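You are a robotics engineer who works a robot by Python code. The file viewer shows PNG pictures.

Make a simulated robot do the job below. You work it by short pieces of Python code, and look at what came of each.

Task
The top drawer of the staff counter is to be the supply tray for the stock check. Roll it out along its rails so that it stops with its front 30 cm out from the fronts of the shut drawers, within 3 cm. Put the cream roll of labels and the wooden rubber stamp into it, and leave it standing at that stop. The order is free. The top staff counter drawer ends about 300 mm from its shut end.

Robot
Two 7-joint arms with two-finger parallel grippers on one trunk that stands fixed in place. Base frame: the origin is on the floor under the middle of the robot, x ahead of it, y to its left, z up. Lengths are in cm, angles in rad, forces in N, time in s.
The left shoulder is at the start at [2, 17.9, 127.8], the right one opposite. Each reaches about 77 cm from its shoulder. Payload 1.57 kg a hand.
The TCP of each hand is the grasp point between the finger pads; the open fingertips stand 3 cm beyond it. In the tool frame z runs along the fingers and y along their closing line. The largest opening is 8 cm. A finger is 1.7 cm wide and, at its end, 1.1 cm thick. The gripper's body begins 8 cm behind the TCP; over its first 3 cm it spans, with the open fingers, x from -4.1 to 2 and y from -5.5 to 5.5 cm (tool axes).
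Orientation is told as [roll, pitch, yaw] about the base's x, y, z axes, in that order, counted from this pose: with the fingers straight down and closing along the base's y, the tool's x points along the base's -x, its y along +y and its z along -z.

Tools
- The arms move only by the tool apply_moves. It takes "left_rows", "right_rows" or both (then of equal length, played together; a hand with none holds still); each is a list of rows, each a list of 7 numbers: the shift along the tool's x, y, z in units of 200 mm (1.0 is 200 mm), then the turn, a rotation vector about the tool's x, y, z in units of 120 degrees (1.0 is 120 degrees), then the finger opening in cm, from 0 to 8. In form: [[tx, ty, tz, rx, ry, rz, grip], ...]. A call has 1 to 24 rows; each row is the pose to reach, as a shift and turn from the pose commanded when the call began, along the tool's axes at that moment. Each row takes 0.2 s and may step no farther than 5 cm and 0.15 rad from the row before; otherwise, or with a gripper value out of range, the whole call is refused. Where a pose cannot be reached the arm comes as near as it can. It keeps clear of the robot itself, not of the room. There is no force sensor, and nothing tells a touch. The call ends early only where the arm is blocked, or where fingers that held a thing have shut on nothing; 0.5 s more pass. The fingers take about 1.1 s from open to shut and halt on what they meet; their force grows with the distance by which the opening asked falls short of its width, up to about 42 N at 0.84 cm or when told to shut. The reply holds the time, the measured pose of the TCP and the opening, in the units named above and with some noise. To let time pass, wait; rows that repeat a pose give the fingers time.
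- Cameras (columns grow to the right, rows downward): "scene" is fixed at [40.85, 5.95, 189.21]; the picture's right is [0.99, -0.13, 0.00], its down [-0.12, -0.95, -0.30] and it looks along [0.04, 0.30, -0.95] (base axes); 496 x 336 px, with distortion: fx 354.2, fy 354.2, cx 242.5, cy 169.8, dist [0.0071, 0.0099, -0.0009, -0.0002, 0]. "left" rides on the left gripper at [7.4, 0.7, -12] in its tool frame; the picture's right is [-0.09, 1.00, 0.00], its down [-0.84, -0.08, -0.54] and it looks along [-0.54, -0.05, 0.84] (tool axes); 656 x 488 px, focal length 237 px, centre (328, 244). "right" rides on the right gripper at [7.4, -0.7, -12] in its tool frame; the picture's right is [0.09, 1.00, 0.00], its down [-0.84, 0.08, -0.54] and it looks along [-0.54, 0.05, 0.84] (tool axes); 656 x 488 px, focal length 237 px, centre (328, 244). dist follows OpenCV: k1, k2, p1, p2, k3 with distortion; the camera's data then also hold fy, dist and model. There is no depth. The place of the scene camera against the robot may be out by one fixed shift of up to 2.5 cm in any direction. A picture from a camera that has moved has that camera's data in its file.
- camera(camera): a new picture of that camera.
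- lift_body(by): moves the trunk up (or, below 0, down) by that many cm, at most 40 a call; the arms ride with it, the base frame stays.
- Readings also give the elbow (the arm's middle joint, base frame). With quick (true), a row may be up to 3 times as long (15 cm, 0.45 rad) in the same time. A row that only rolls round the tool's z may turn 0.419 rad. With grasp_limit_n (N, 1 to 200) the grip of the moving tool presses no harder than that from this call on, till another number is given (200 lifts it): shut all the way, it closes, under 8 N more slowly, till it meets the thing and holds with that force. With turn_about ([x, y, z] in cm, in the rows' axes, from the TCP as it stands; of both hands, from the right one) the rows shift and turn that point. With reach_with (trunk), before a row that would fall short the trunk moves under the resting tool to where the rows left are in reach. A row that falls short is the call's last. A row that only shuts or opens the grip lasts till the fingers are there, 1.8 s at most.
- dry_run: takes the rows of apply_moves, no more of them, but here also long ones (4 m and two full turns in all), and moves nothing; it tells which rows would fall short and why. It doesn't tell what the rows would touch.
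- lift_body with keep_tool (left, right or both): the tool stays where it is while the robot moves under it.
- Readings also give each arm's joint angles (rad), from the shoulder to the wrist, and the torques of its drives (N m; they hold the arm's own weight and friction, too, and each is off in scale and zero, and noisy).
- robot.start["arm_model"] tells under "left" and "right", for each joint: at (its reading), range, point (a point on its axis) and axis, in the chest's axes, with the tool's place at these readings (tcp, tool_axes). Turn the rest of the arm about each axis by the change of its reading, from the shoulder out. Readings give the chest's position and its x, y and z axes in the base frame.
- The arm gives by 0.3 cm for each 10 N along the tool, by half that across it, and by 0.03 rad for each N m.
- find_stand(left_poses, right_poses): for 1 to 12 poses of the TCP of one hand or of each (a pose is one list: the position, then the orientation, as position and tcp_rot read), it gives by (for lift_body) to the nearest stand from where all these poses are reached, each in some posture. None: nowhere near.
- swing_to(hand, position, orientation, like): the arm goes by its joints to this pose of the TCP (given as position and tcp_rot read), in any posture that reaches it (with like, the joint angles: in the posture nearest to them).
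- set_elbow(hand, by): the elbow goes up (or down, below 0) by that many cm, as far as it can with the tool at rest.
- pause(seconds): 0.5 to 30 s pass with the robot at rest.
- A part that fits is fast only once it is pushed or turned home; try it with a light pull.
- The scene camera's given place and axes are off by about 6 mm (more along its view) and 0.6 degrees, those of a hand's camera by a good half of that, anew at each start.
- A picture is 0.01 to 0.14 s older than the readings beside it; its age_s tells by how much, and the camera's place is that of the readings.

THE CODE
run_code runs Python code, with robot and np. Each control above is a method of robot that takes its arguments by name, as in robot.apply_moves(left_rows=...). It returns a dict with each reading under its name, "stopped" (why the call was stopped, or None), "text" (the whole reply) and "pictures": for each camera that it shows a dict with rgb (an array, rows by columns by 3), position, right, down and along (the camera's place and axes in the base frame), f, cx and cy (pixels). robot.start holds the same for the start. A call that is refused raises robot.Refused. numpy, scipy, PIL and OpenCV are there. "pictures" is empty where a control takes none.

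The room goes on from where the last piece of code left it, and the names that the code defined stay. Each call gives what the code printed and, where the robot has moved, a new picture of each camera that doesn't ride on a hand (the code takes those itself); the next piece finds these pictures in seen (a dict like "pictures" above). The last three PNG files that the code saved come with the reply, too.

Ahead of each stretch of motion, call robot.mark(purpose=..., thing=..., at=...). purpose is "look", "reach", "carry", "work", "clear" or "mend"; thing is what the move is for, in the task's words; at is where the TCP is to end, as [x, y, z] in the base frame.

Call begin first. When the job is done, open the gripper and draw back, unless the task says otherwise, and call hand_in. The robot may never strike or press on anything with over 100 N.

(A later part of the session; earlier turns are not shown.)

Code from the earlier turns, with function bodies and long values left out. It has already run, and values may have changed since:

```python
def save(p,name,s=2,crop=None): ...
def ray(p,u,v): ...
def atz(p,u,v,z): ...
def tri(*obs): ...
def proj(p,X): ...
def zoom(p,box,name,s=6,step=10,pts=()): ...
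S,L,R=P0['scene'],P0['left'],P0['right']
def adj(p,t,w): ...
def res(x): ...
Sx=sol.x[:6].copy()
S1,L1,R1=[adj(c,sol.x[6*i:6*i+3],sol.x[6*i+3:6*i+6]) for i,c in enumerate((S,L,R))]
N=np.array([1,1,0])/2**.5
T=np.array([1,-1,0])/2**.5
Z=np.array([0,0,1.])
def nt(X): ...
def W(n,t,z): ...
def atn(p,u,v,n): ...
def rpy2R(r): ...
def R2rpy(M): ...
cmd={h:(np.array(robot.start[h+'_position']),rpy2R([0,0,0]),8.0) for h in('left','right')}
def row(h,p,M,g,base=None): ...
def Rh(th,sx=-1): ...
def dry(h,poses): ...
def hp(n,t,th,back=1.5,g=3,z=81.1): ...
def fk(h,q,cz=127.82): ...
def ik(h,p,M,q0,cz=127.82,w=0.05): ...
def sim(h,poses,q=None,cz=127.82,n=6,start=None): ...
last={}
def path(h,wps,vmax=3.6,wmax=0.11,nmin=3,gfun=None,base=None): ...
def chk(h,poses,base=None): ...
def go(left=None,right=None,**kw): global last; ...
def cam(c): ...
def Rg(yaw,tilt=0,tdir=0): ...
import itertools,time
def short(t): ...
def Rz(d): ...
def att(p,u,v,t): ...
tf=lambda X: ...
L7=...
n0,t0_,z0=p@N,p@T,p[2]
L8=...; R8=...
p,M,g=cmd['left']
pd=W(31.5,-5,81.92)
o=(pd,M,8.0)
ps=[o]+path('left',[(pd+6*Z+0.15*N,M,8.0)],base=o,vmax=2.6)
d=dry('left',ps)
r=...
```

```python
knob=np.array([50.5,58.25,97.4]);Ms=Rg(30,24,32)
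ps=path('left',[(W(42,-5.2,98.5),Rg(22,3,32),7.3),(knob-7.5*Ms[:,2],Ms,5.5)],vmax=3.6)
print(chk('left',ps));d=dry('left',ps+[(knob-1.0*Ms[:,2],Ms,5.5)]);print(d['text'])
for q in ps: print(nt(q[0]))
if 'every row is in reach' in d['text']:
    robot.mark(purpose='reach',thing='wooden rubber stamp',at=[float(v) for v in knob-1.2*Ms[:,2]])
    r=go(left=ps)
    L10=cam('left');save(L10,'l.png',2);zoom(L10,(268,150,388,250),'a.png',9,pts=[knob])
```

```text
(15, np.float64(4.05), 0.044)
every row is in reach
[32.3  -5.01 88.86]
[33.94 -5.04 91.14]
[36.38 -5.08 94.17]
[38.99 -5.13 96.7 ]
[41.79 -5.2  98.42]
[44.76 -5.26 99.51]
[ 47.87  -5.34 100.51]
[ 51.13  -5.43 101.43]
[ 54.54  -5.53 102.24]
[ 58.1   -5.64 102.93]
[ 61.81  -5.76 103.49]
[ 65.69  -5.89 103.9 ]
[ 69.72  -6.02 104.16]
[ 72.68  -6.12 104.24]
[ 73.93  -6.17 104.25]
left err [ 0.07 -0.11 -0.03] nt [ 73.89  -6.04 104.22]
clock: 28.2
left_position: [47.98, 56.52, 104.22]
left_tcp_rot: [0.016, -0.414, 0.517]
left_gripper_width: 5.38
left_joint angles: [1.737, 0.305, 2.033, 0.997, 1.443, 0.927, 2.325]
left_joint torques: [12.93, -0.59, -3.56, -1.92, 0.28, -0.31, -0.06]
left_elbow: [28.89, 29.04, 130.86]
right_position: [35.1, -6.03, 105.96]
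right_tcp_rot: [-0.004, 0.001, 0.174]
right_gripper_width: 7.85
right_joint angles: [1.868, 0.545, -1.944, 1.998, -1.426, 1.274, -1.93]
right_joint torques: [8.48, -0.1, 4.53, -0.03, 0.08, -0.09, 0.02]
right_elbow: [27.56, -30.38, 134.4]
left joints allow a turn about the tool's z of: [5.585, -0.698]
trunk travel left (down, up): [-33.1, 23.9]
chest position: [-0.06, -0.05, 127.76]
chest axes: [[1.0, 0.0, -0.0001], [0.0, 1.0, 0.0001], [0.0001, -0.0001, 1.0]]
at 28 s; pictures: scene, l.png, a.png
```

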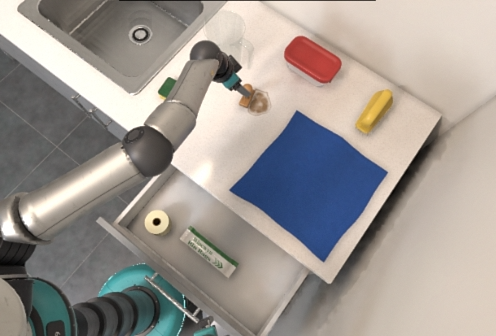

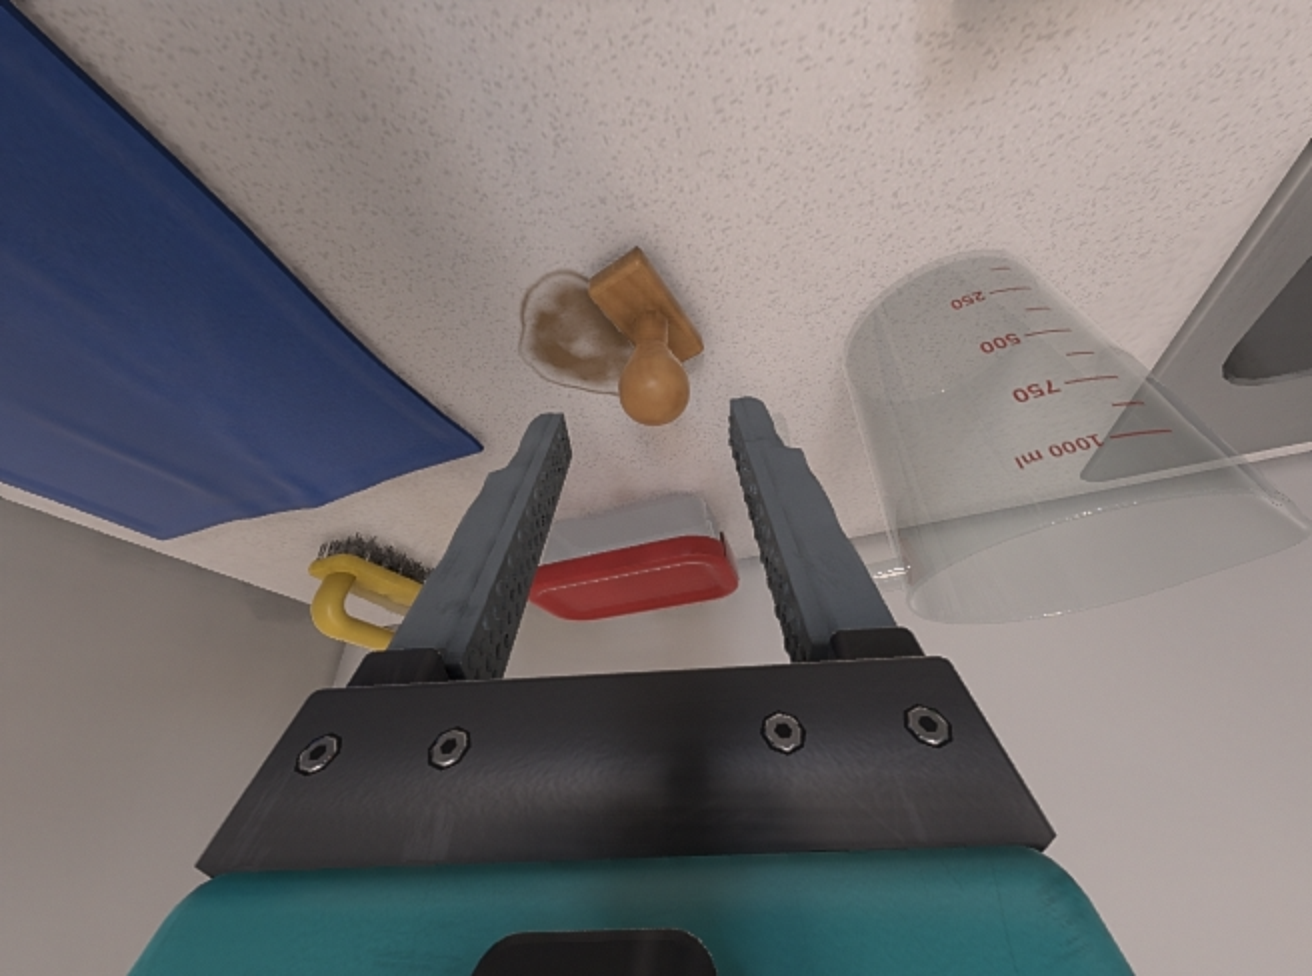

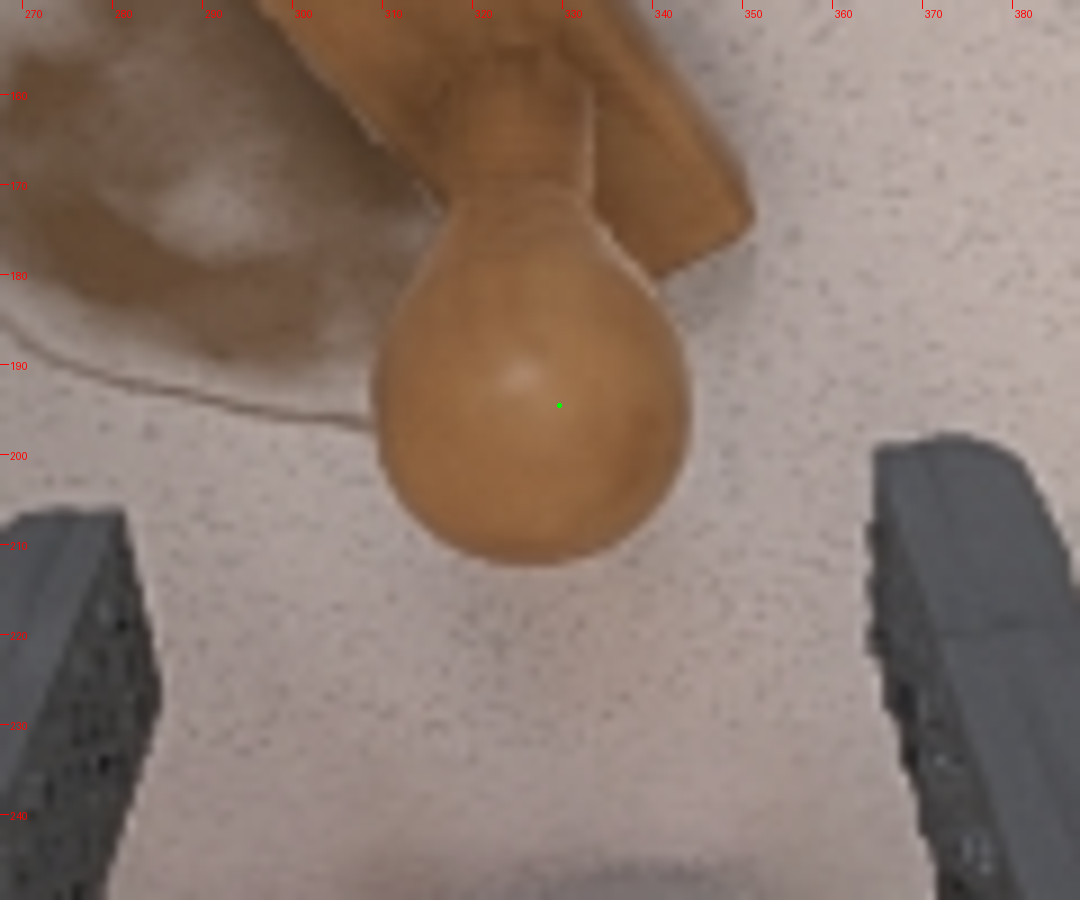

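```python
k2,e=tri((L10,326.6,194.3),(L7,523,368),(R,648,267.5));print(k2,e)
pl=np.array(last['left_position']);Ml=rpy2R(last['left_tcp_rot'])
k3=atz(L10,326.6,194.3,k2[2]);print(k3,tf(k3))
for z in(104,106,108): print('jug rim',tf(atz(L10,454,295,z)),atz(L10,454,295,z).round(1))
p,M,g=cmd['left']
kk=k3+(p-pl)+0.15*M[:,1]-0.1*M[:,0]
pg=kk-1.1*M[:,2]
ps=path('left',[(pg,M,5.5)],vmax=1.8)+[(pg,M,0.0)]
print(chk('left',ps));d=dry('left',ps);print(d['text'])
if 'every row is in reach' in d['text'] and np.linalg.norm(kk-knob)<0.8:
    r=go(left=ps,grasp_limit_n=20)
    L11=cam('left');save(L11,'l.png',2)
```

```text
[50.24 57.85 97.74] [0.04, 0.11, 0.1]
[50.28206143 57.8330784  97.74      ] [ 0.18 -0.11  7.  ]
jug rim [-10.81  11.64   5.18] [ 52.5  72.6 104. ]
jug rim [-6.42  9.01  1.02] [ 48.9  67.4 106. ]
jug rim [-2.03  6.38 -3.13] [ 45.3  62.3 108. ]
(6, np.float64(1.97), 0.0)
every row is in reach
left err [ 0.09 -0.05  0.05] nt [76.2  -5.59 98.87]
clock: 31.4
left_position: [49.93, 57.83, 98.87]
left_tcp_rot: [0.014, -0.419, 0.516]
left_gripper_width: 2.98
left_joint angles: [1.534, 0.429, 2.066, 0.668, 1.454, 0.895, 2.492]
left_joint torques: [12.44, 1.21, -3.31, -1.95, 0.1, -0.28, 0.04]
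left_elbow: [27.73, 32.21, 125.36]
right_position: [35.08, -6.01, 105.96]
right_tcp_rot: [-0.004, 0.001, 0.174]
right_gripper_width: 7.85
right_joint angles: [1.868, 0.545, -1.944, 1.998, -1.426, 1.274, -1.93]
right_joint torques: [8.53, 0.35, 5.02, 0.0, 0.01, -0.07, -0.03]
right_elbow: [27.56, -30.38, 134.4]
left joints allow a turn about the tool's z of: [5.585, -0.524]
trunk travel left (down, up): [-33.1, 23.9]
chest position: [-0.07, -0.04, 127.76]
chest axes: [[1.0, 0.0, 0.0], [0.0, 1.0, 0.0], [0.0, 0.0, 1.0]]
at 31 s; pictures: scene, l.png
```

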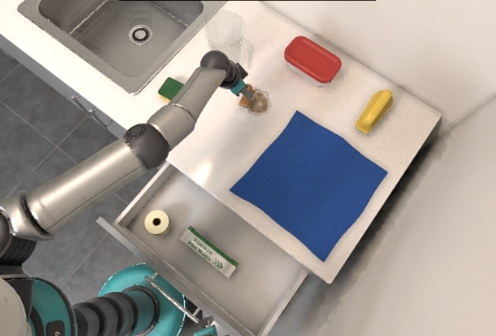

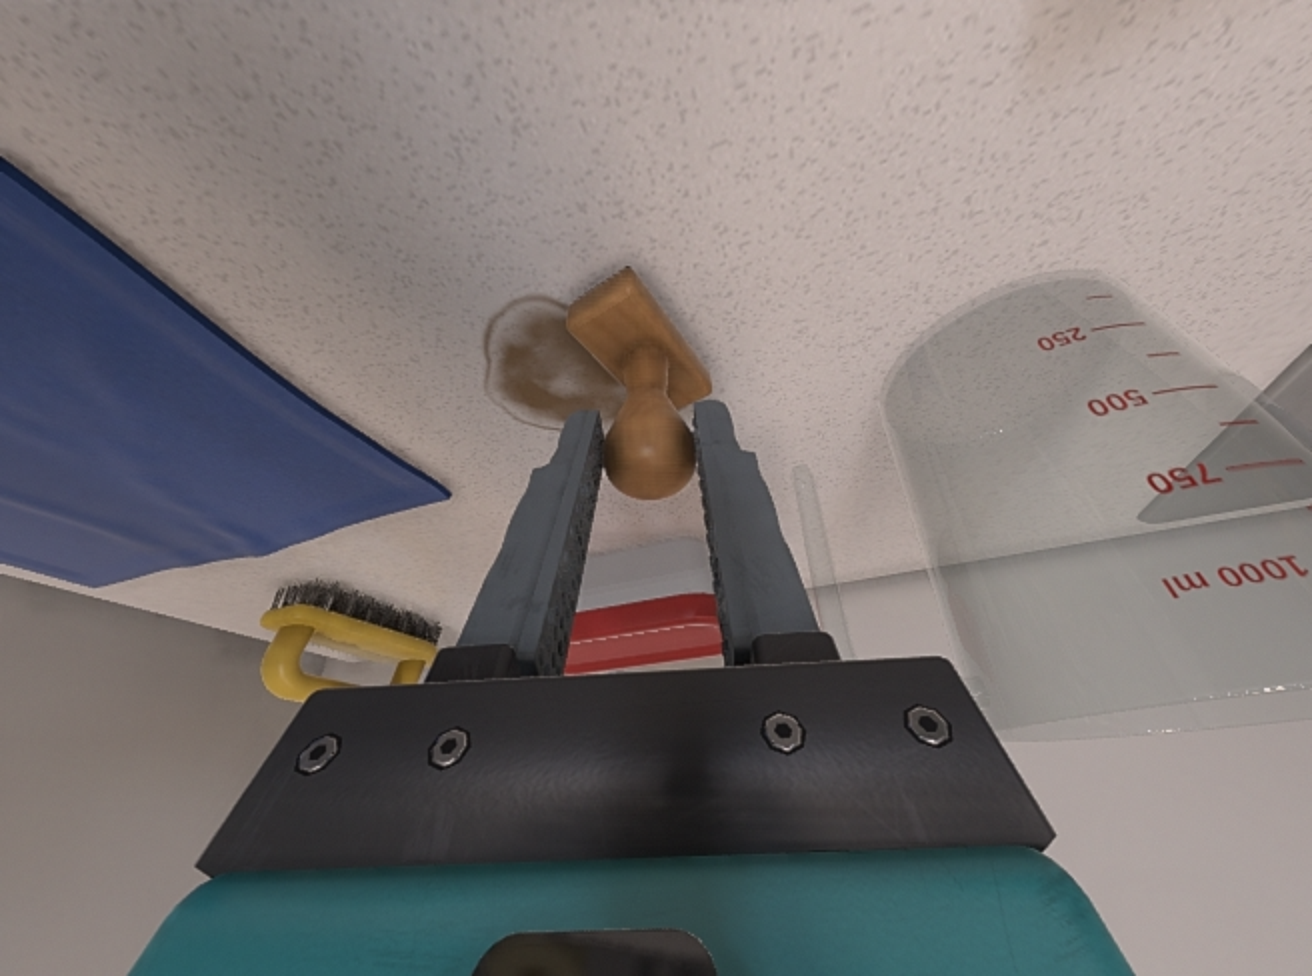

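```python
p,M,g=cmd['left'];zp=p[2]-14.25
def plan(dy,n_,t_):
    M2=Rz(dy)@M;pe=W(n_,t_,0)-1.1*M2[:,2];pe[2]=zp
    w=[(p+3*Z-1.5*N+0.3*T,M,0.),(pe+Z*(14.25+3.0)+2.8*N,M2,0.),(pe+Z*11+0.3*N,M2,0.),(pe+0.6*Z,M2,0.)]
    return path('left',w,vmax=3.0),pe,M2
for dy,n_,t_ in((-35,40.5,-3),(-45,40.5,-3),(-55,40.5,-3),(-45,40.5,-4.5)):
    ps,pe,M2=plan(dy,n_,t_)
    C=np.array([nt(pe+M2@np.array(c)) for c in itertools.product((-4.1,2),(-5.5,5.5),(-8,-11))])
    print(dy,n_,t_,chk('left',ps),short(dry('left',ps+[(pe,M2,0.),(pe-5*M2[:,2],M2,0.)])['text']),C[C[:,0].argmax()],'cam',nt(pe+M2@[7.4,.7,-12]))
for q in plan(-45,40.5,-3)[0]: print(nt(q[0]))
```

```text
-35 40.5 -3 (19, np.float64(3.78), 0.059) OK [44.62 -6.42 93.62] cam [ 33.14 -12.6   92.53]
-45 40.5 -3 (19, np.float64(3.78), 0.076) OK [45.16 -5.65 93.62] cam [ 34.92 -13.74  92.53]
-55 40.5 -3 (19, np.float64(3.77), 0.093) OK [45.55 -4.8  93.62] cam [ 36.87 -14.54  92.53]
-45 40.5 -4.5 (19, np.float64(3.78), 0.076) OK [45.16 -7.15 93.62] cam [ 34.92 -15.24  92.53]
[75.82 -5.61 99.81]
[ 74.83  -5.41 101.78]
[ 72.81  -5.17 101.82]
[ 70.11  -4.91 101.82]
[ 66.89  -4.64 101.82]
[ 63.33  -4.38 101.82]
[ 59.58  -4.14 101.82]
[ 55.81  -3.91 101.82]
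[ 52.18  -3.71 101.82]
[ 48.85  -3.56 101.82]
[ 45.99  -3.44 101.82]
[ 43.77  -3.39 101.82]
[ 42.17  -3.38 101.06]
[40.91 -3.38 97.69]
[40.5  -3.38 94.42]
[40.37 -3.38 91.41]
[40.29 -3.38 88.33]
[40.27 -3.38 86.1 ]
[40.26 -3.38 85.17]
at 31 s; pictures: scene
```

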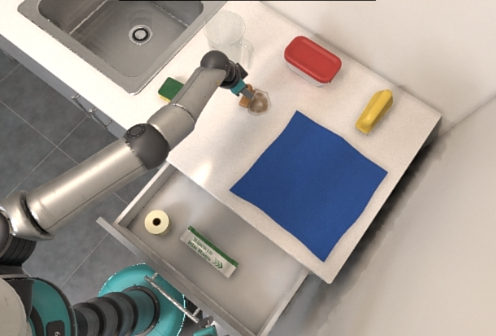

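```python
ps,pe,M2=plan(-38,40.5,-3)
d=dry('left',ps);print(chk('left',ps),d['text'])
if 'every row is in reach' in d['text']:
    robot.mark(purpose='carry',thing='wooden rubber stamp',at=[float(v) for v in pe])
    r=go(left=ps)
    L12=cam('left');save(L12,'l.png',2);R12=cam('right');zoom(R12,(496,40,656,230),'r.png',5)
```

```text
(19, np.float64(3.78), 0.064) every row is in reach
left err [ 0.15 -0.04 -0.06] nt [40.3  -3.22 85.11]
clock: 35.6
left_position: [26.22, 30.77, 85.11]
left_tcp_rot: [0.019, -0.421, -0.147]
left_gripper_width: 2.98
left_joint angles: [1.445, -0.136, 2.494, 2.168, 2.602, 1.281, 0.52]
left_joint torques: [9.5, 0.1, -2.36, 2.89, 0.23, 0.28, 0.02]
left_elbow: [30.84, 15.32, 121.91]
right_position: [35.09, -6.01, 105.96]
right_tcp_rot: [-0.004, 0.001, 0.174]
right_gripper_width: 7.85
right_joint angles: [1.869, 0.545, -1.944, 1.998, -1.424, 1.276, -1.932]
right_joint torques: [8.49, -0.41, 4.49, -0.03, 0.04, -0.04, 0.03]
right_elbow: [27.56, -30.38, 134.4]
left joints allow a turn about the tool's z of: [3.84, -2.443]
trunk travel left (down, up): [-33.1, 23.9]
chest position: [-0.07, -0.02, 127.7]
chest axes: [[1.0, 0.0, 0.0], [0.0, 1.0, -0.0002], [0.0, 0.0002, 1.0]]
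at 36 s; pictures: scene, l.png, r.png
```

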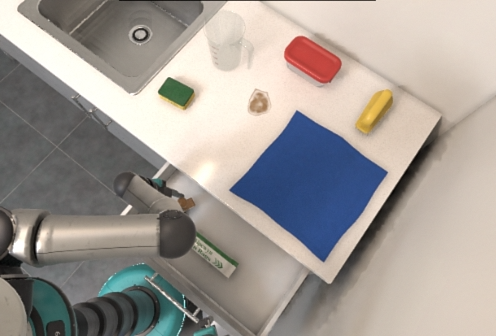

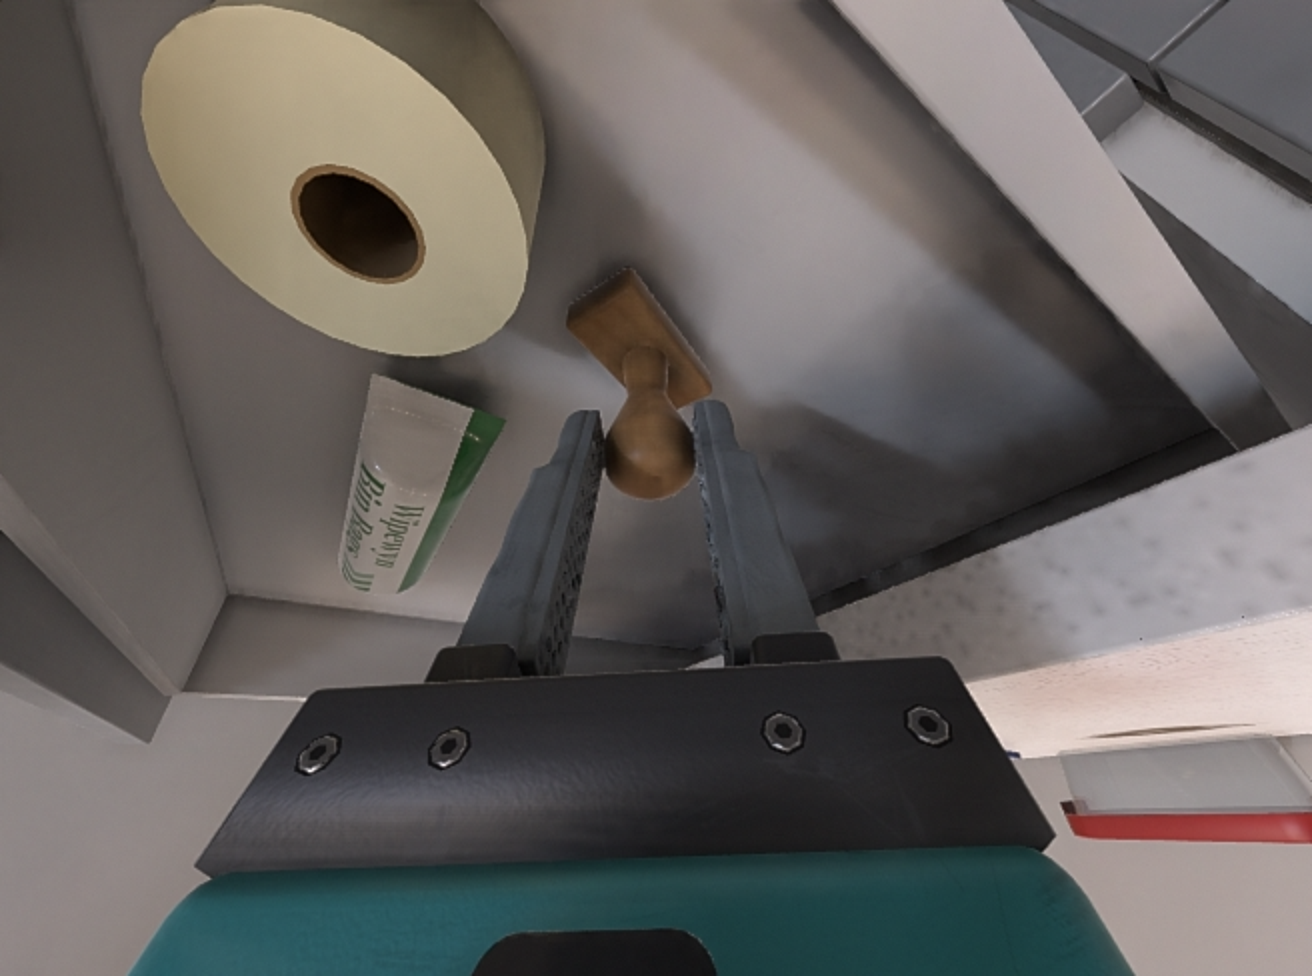

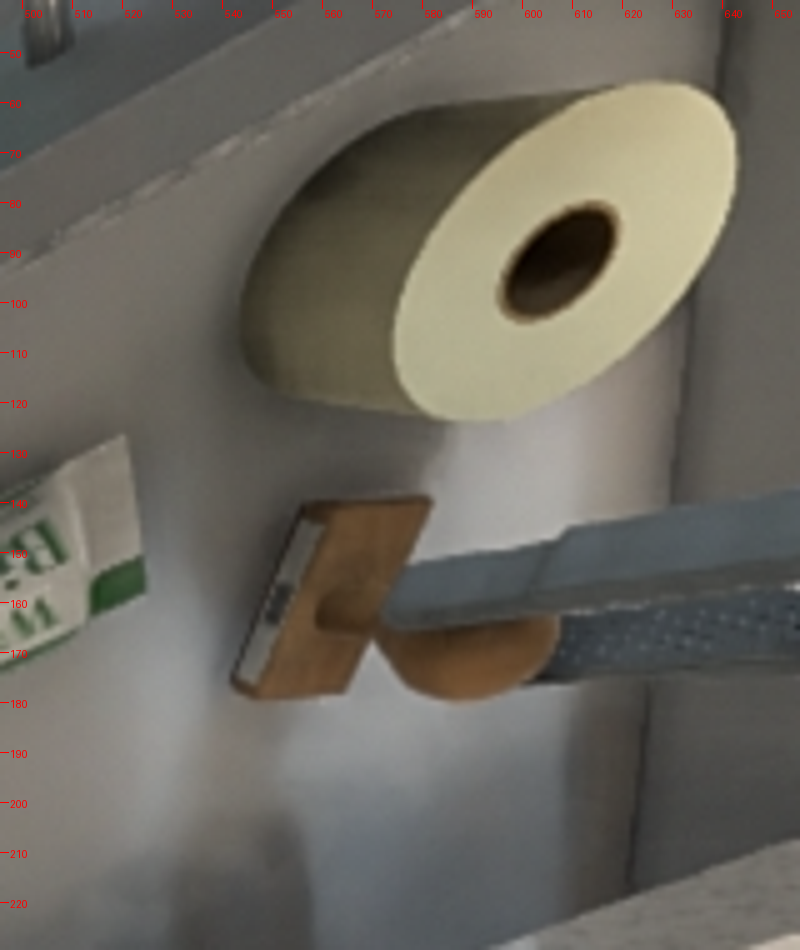

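```python
p,M,g=cmd['left']
pd=pe+0.02*Z
r=go(left=[((p+pd)/2,M,0.),(pd,M,0.)])
o=(pd,M,5.5)
ps=[o]+path('left',[(pd-5*M[:,2],M,5.5),(W(40,-7,98),Rg(-5,14,-6),6.5),(W(46,-9,109),Rg(0),8.0)],base=o,vmax=3.0)
print(chk('left',ps));d=dry('left',ps);print(d['text'])
if 'every row is in reach' in d['text'] and not r['stopped']:
    robot.mark(purpose='clear',thing='wooden rubber stamp',at=[float(v) for v in ps[-1][0]])
    r=go(left=ps)
    L13=cam('left');save(L13,'l.png',2);R13=cam('right');save(R13,'r.png',2);S13=cam('scene');save(S13,'s.png',3)
```

```text
left err [ 0.11  0.   -0.04] nt [40.3  -3.27 84.55]
clock: 36.5
left_position: [26.18, 30.81, 84.55]
left_tcp_rot: [0.019, -0.421, -0.146]
left_gripper_width: 2.98
left_joint angles: [1.431, -0.134, 2.499, 2.15, 2.611, 1.274, 0.52]
left_joint torques: [9.13, 0.98, -2.49, 2.23, -0.04, 0.2, 0.04]
left_elbow: [30.59, 15.68, 121.25]
right_position: [35.08, -6.02, 105.96]
right_tcp_rot: [-0.004, 0.001, 0.174]
right_gripper_width: 7.85
right_joint angles: [1.869, 0.545, -1.944, 1.998, -1.424, 1.276, -1.932]
right_joint torques: [8.67, 0.07, 4.65, -0.15, 0.03, -0.02, 0.02]
right_elbow: [27.56, -30.38, 134.4]
left joints allow a turn about the tool's z of: [1.222, -2.443]
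trunk travel left (down, up): [-33.1, 23.9]
chest position: [-0.07, -0.04, 127.71]
chest axes: [[1.0, 0.0, 0.0], [0.0, 1.0, 0.0], [0.0, 0.0, 1.0]]
(12, np.float64(3.07), 0.061)
every row is in reach
left err [0.03 0.02 0.  ] nt [ 46.03  -8.99 109.  ]
clock: 39.8
left_position: [26.19, 38.91, 109.0]
left_tcp_rot: [0.002, 0.003, -0.001]
left_gripper_width: 7.97
left_joint angles: [1.955, -0.26, 1.831, 2.135, 1.326, 1.244, 1.354]
left_joint torques: [9.86, -0.36, -5.17, -0.9, -0.04, 0.01, -0.05]
left_elbow: [28.85, 13.05, 137.9]
right_position: [35.09, -6.03, 105.95]
right_tcp_rot: [-0.004, 0.001, 0.174]
right_gripper_width: 7.85
right_joint angles: [1.869, 0.545, -1.944, 1.998, -1.424, 1.276, -1.932]
right_joint torques: [8.28, 0.29, 4.51, -0.45, 0.01, -0.03, -0.02]
right_elbow: [27.27, -30.78, 134.63]
left joints allow a turn about the tool's z of: [5.76, -1.571]
trunk travel left (down, up): [-33.1, 23.9]
chest position: [-0.07, -0.06, 127.7]
chest axes: [[1.0, 0.0, 0.0], [0.0, 1.0, 0.0002], [0.0, -0.0002, 1.0]]
at 40 s; pictures: scene, l.png, r.png, s.png
```

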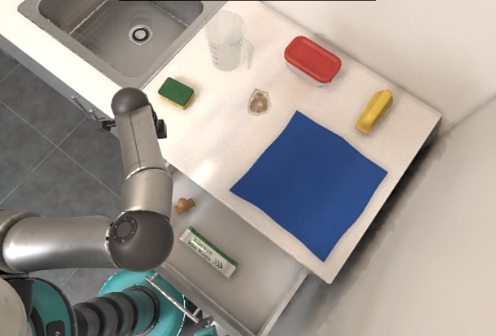

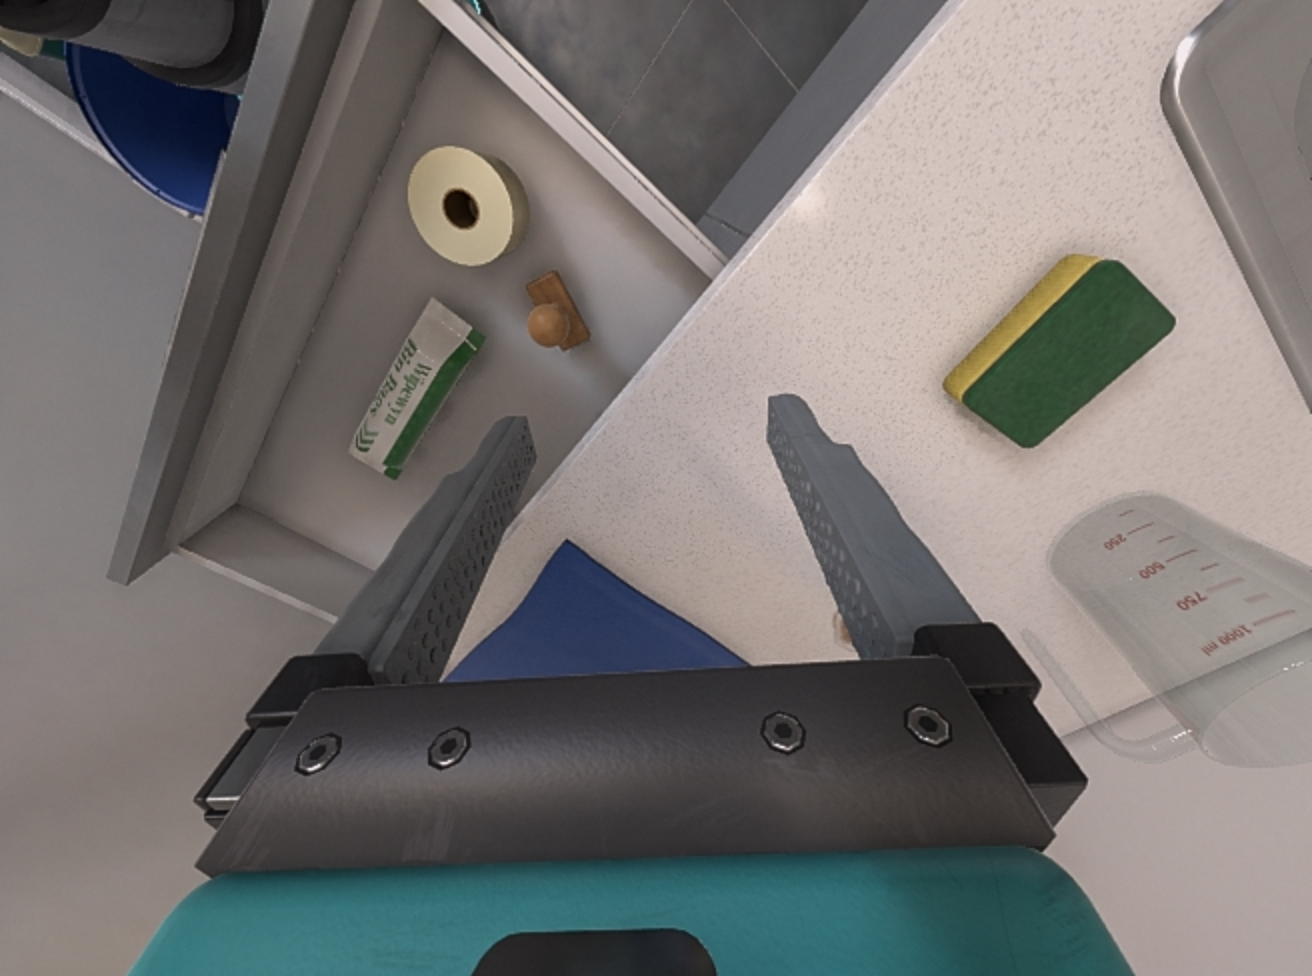

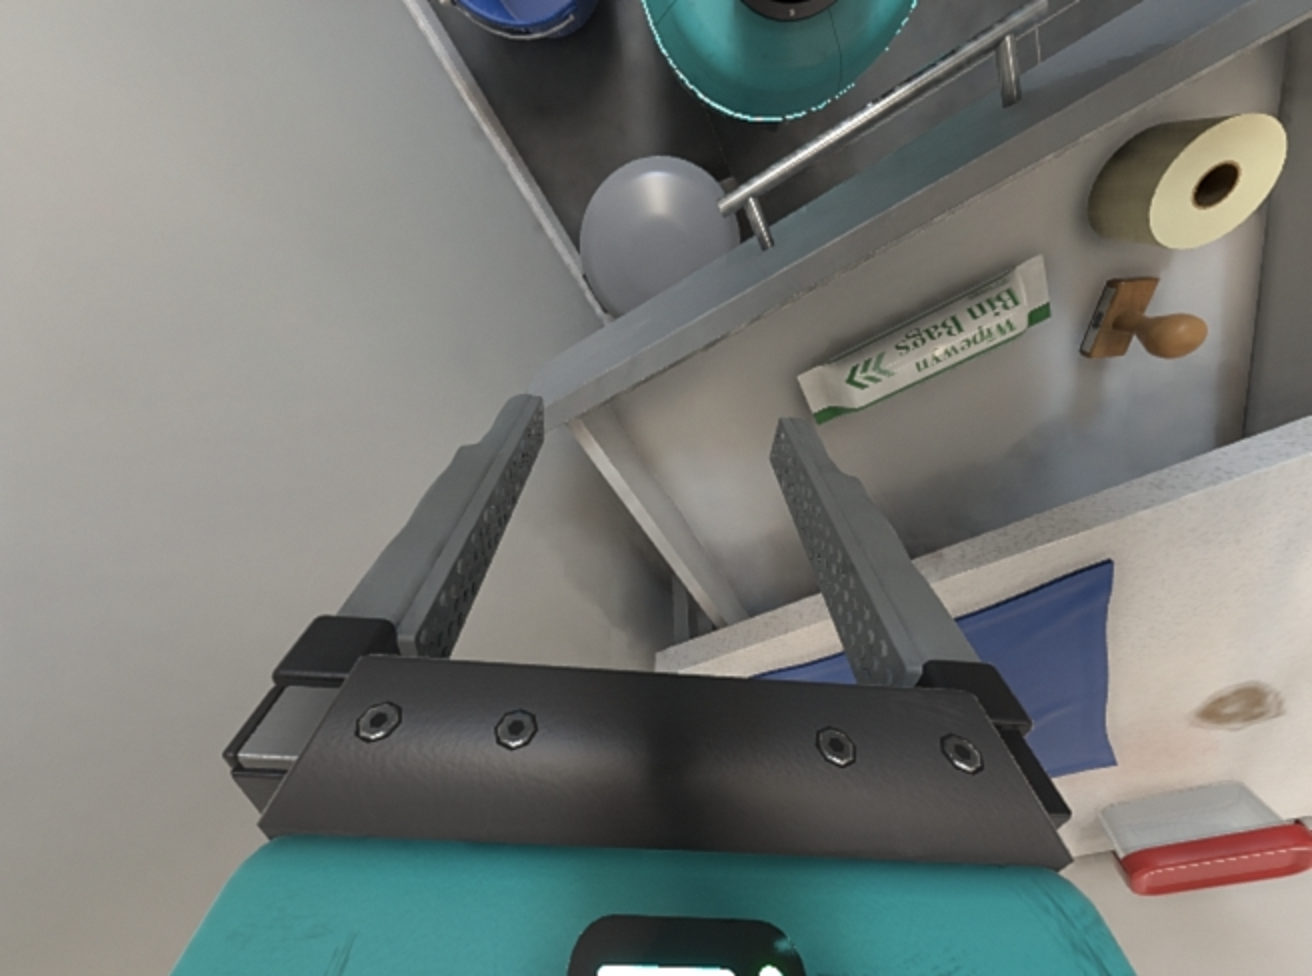

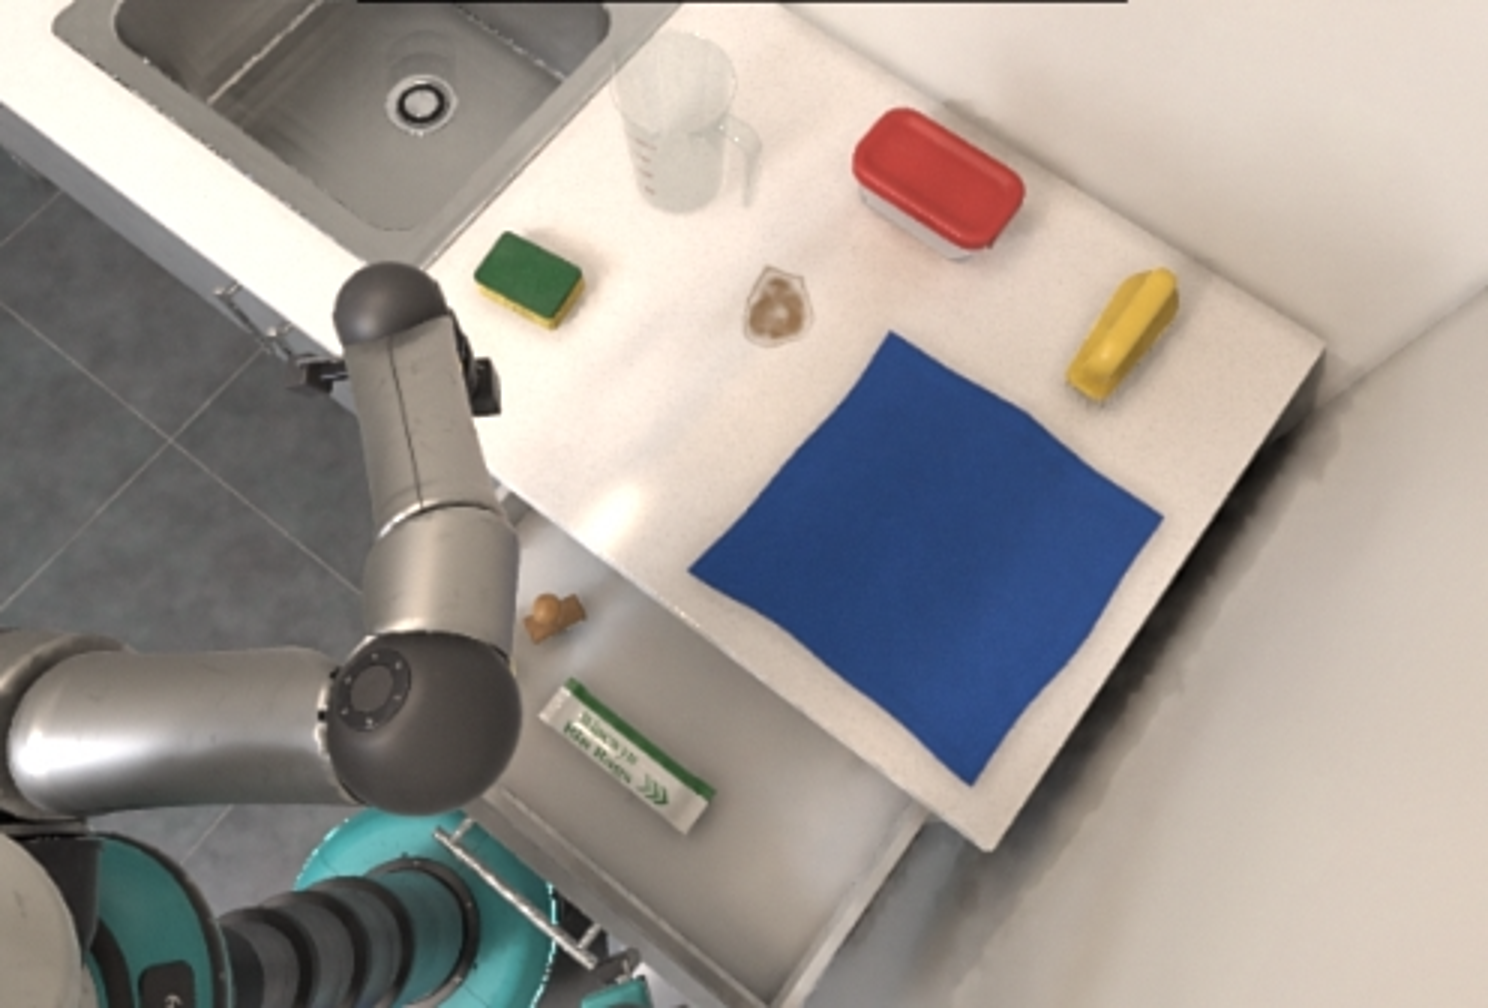

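```python
Sa=adj(S13,Sx[:3],Sx[3:])
print('scene',[round(47.4-atz(Sa,*u,81.1)@N,2) for u in((144.5,276.5),(197.5,321))])
print('right',[round(47.4-atz(R13,*u,81.1)@N,2) for u in((522,3),(360.5,103.5))])
```

```text
scene [np.float64(29.69), np.float64(29.57)]
right [np.float64(29.53), np.float64(29.76)]
at 40 s; pictures: none, as the robot has not moved
```

Request:
hand_in()

```text
Handed in.
```

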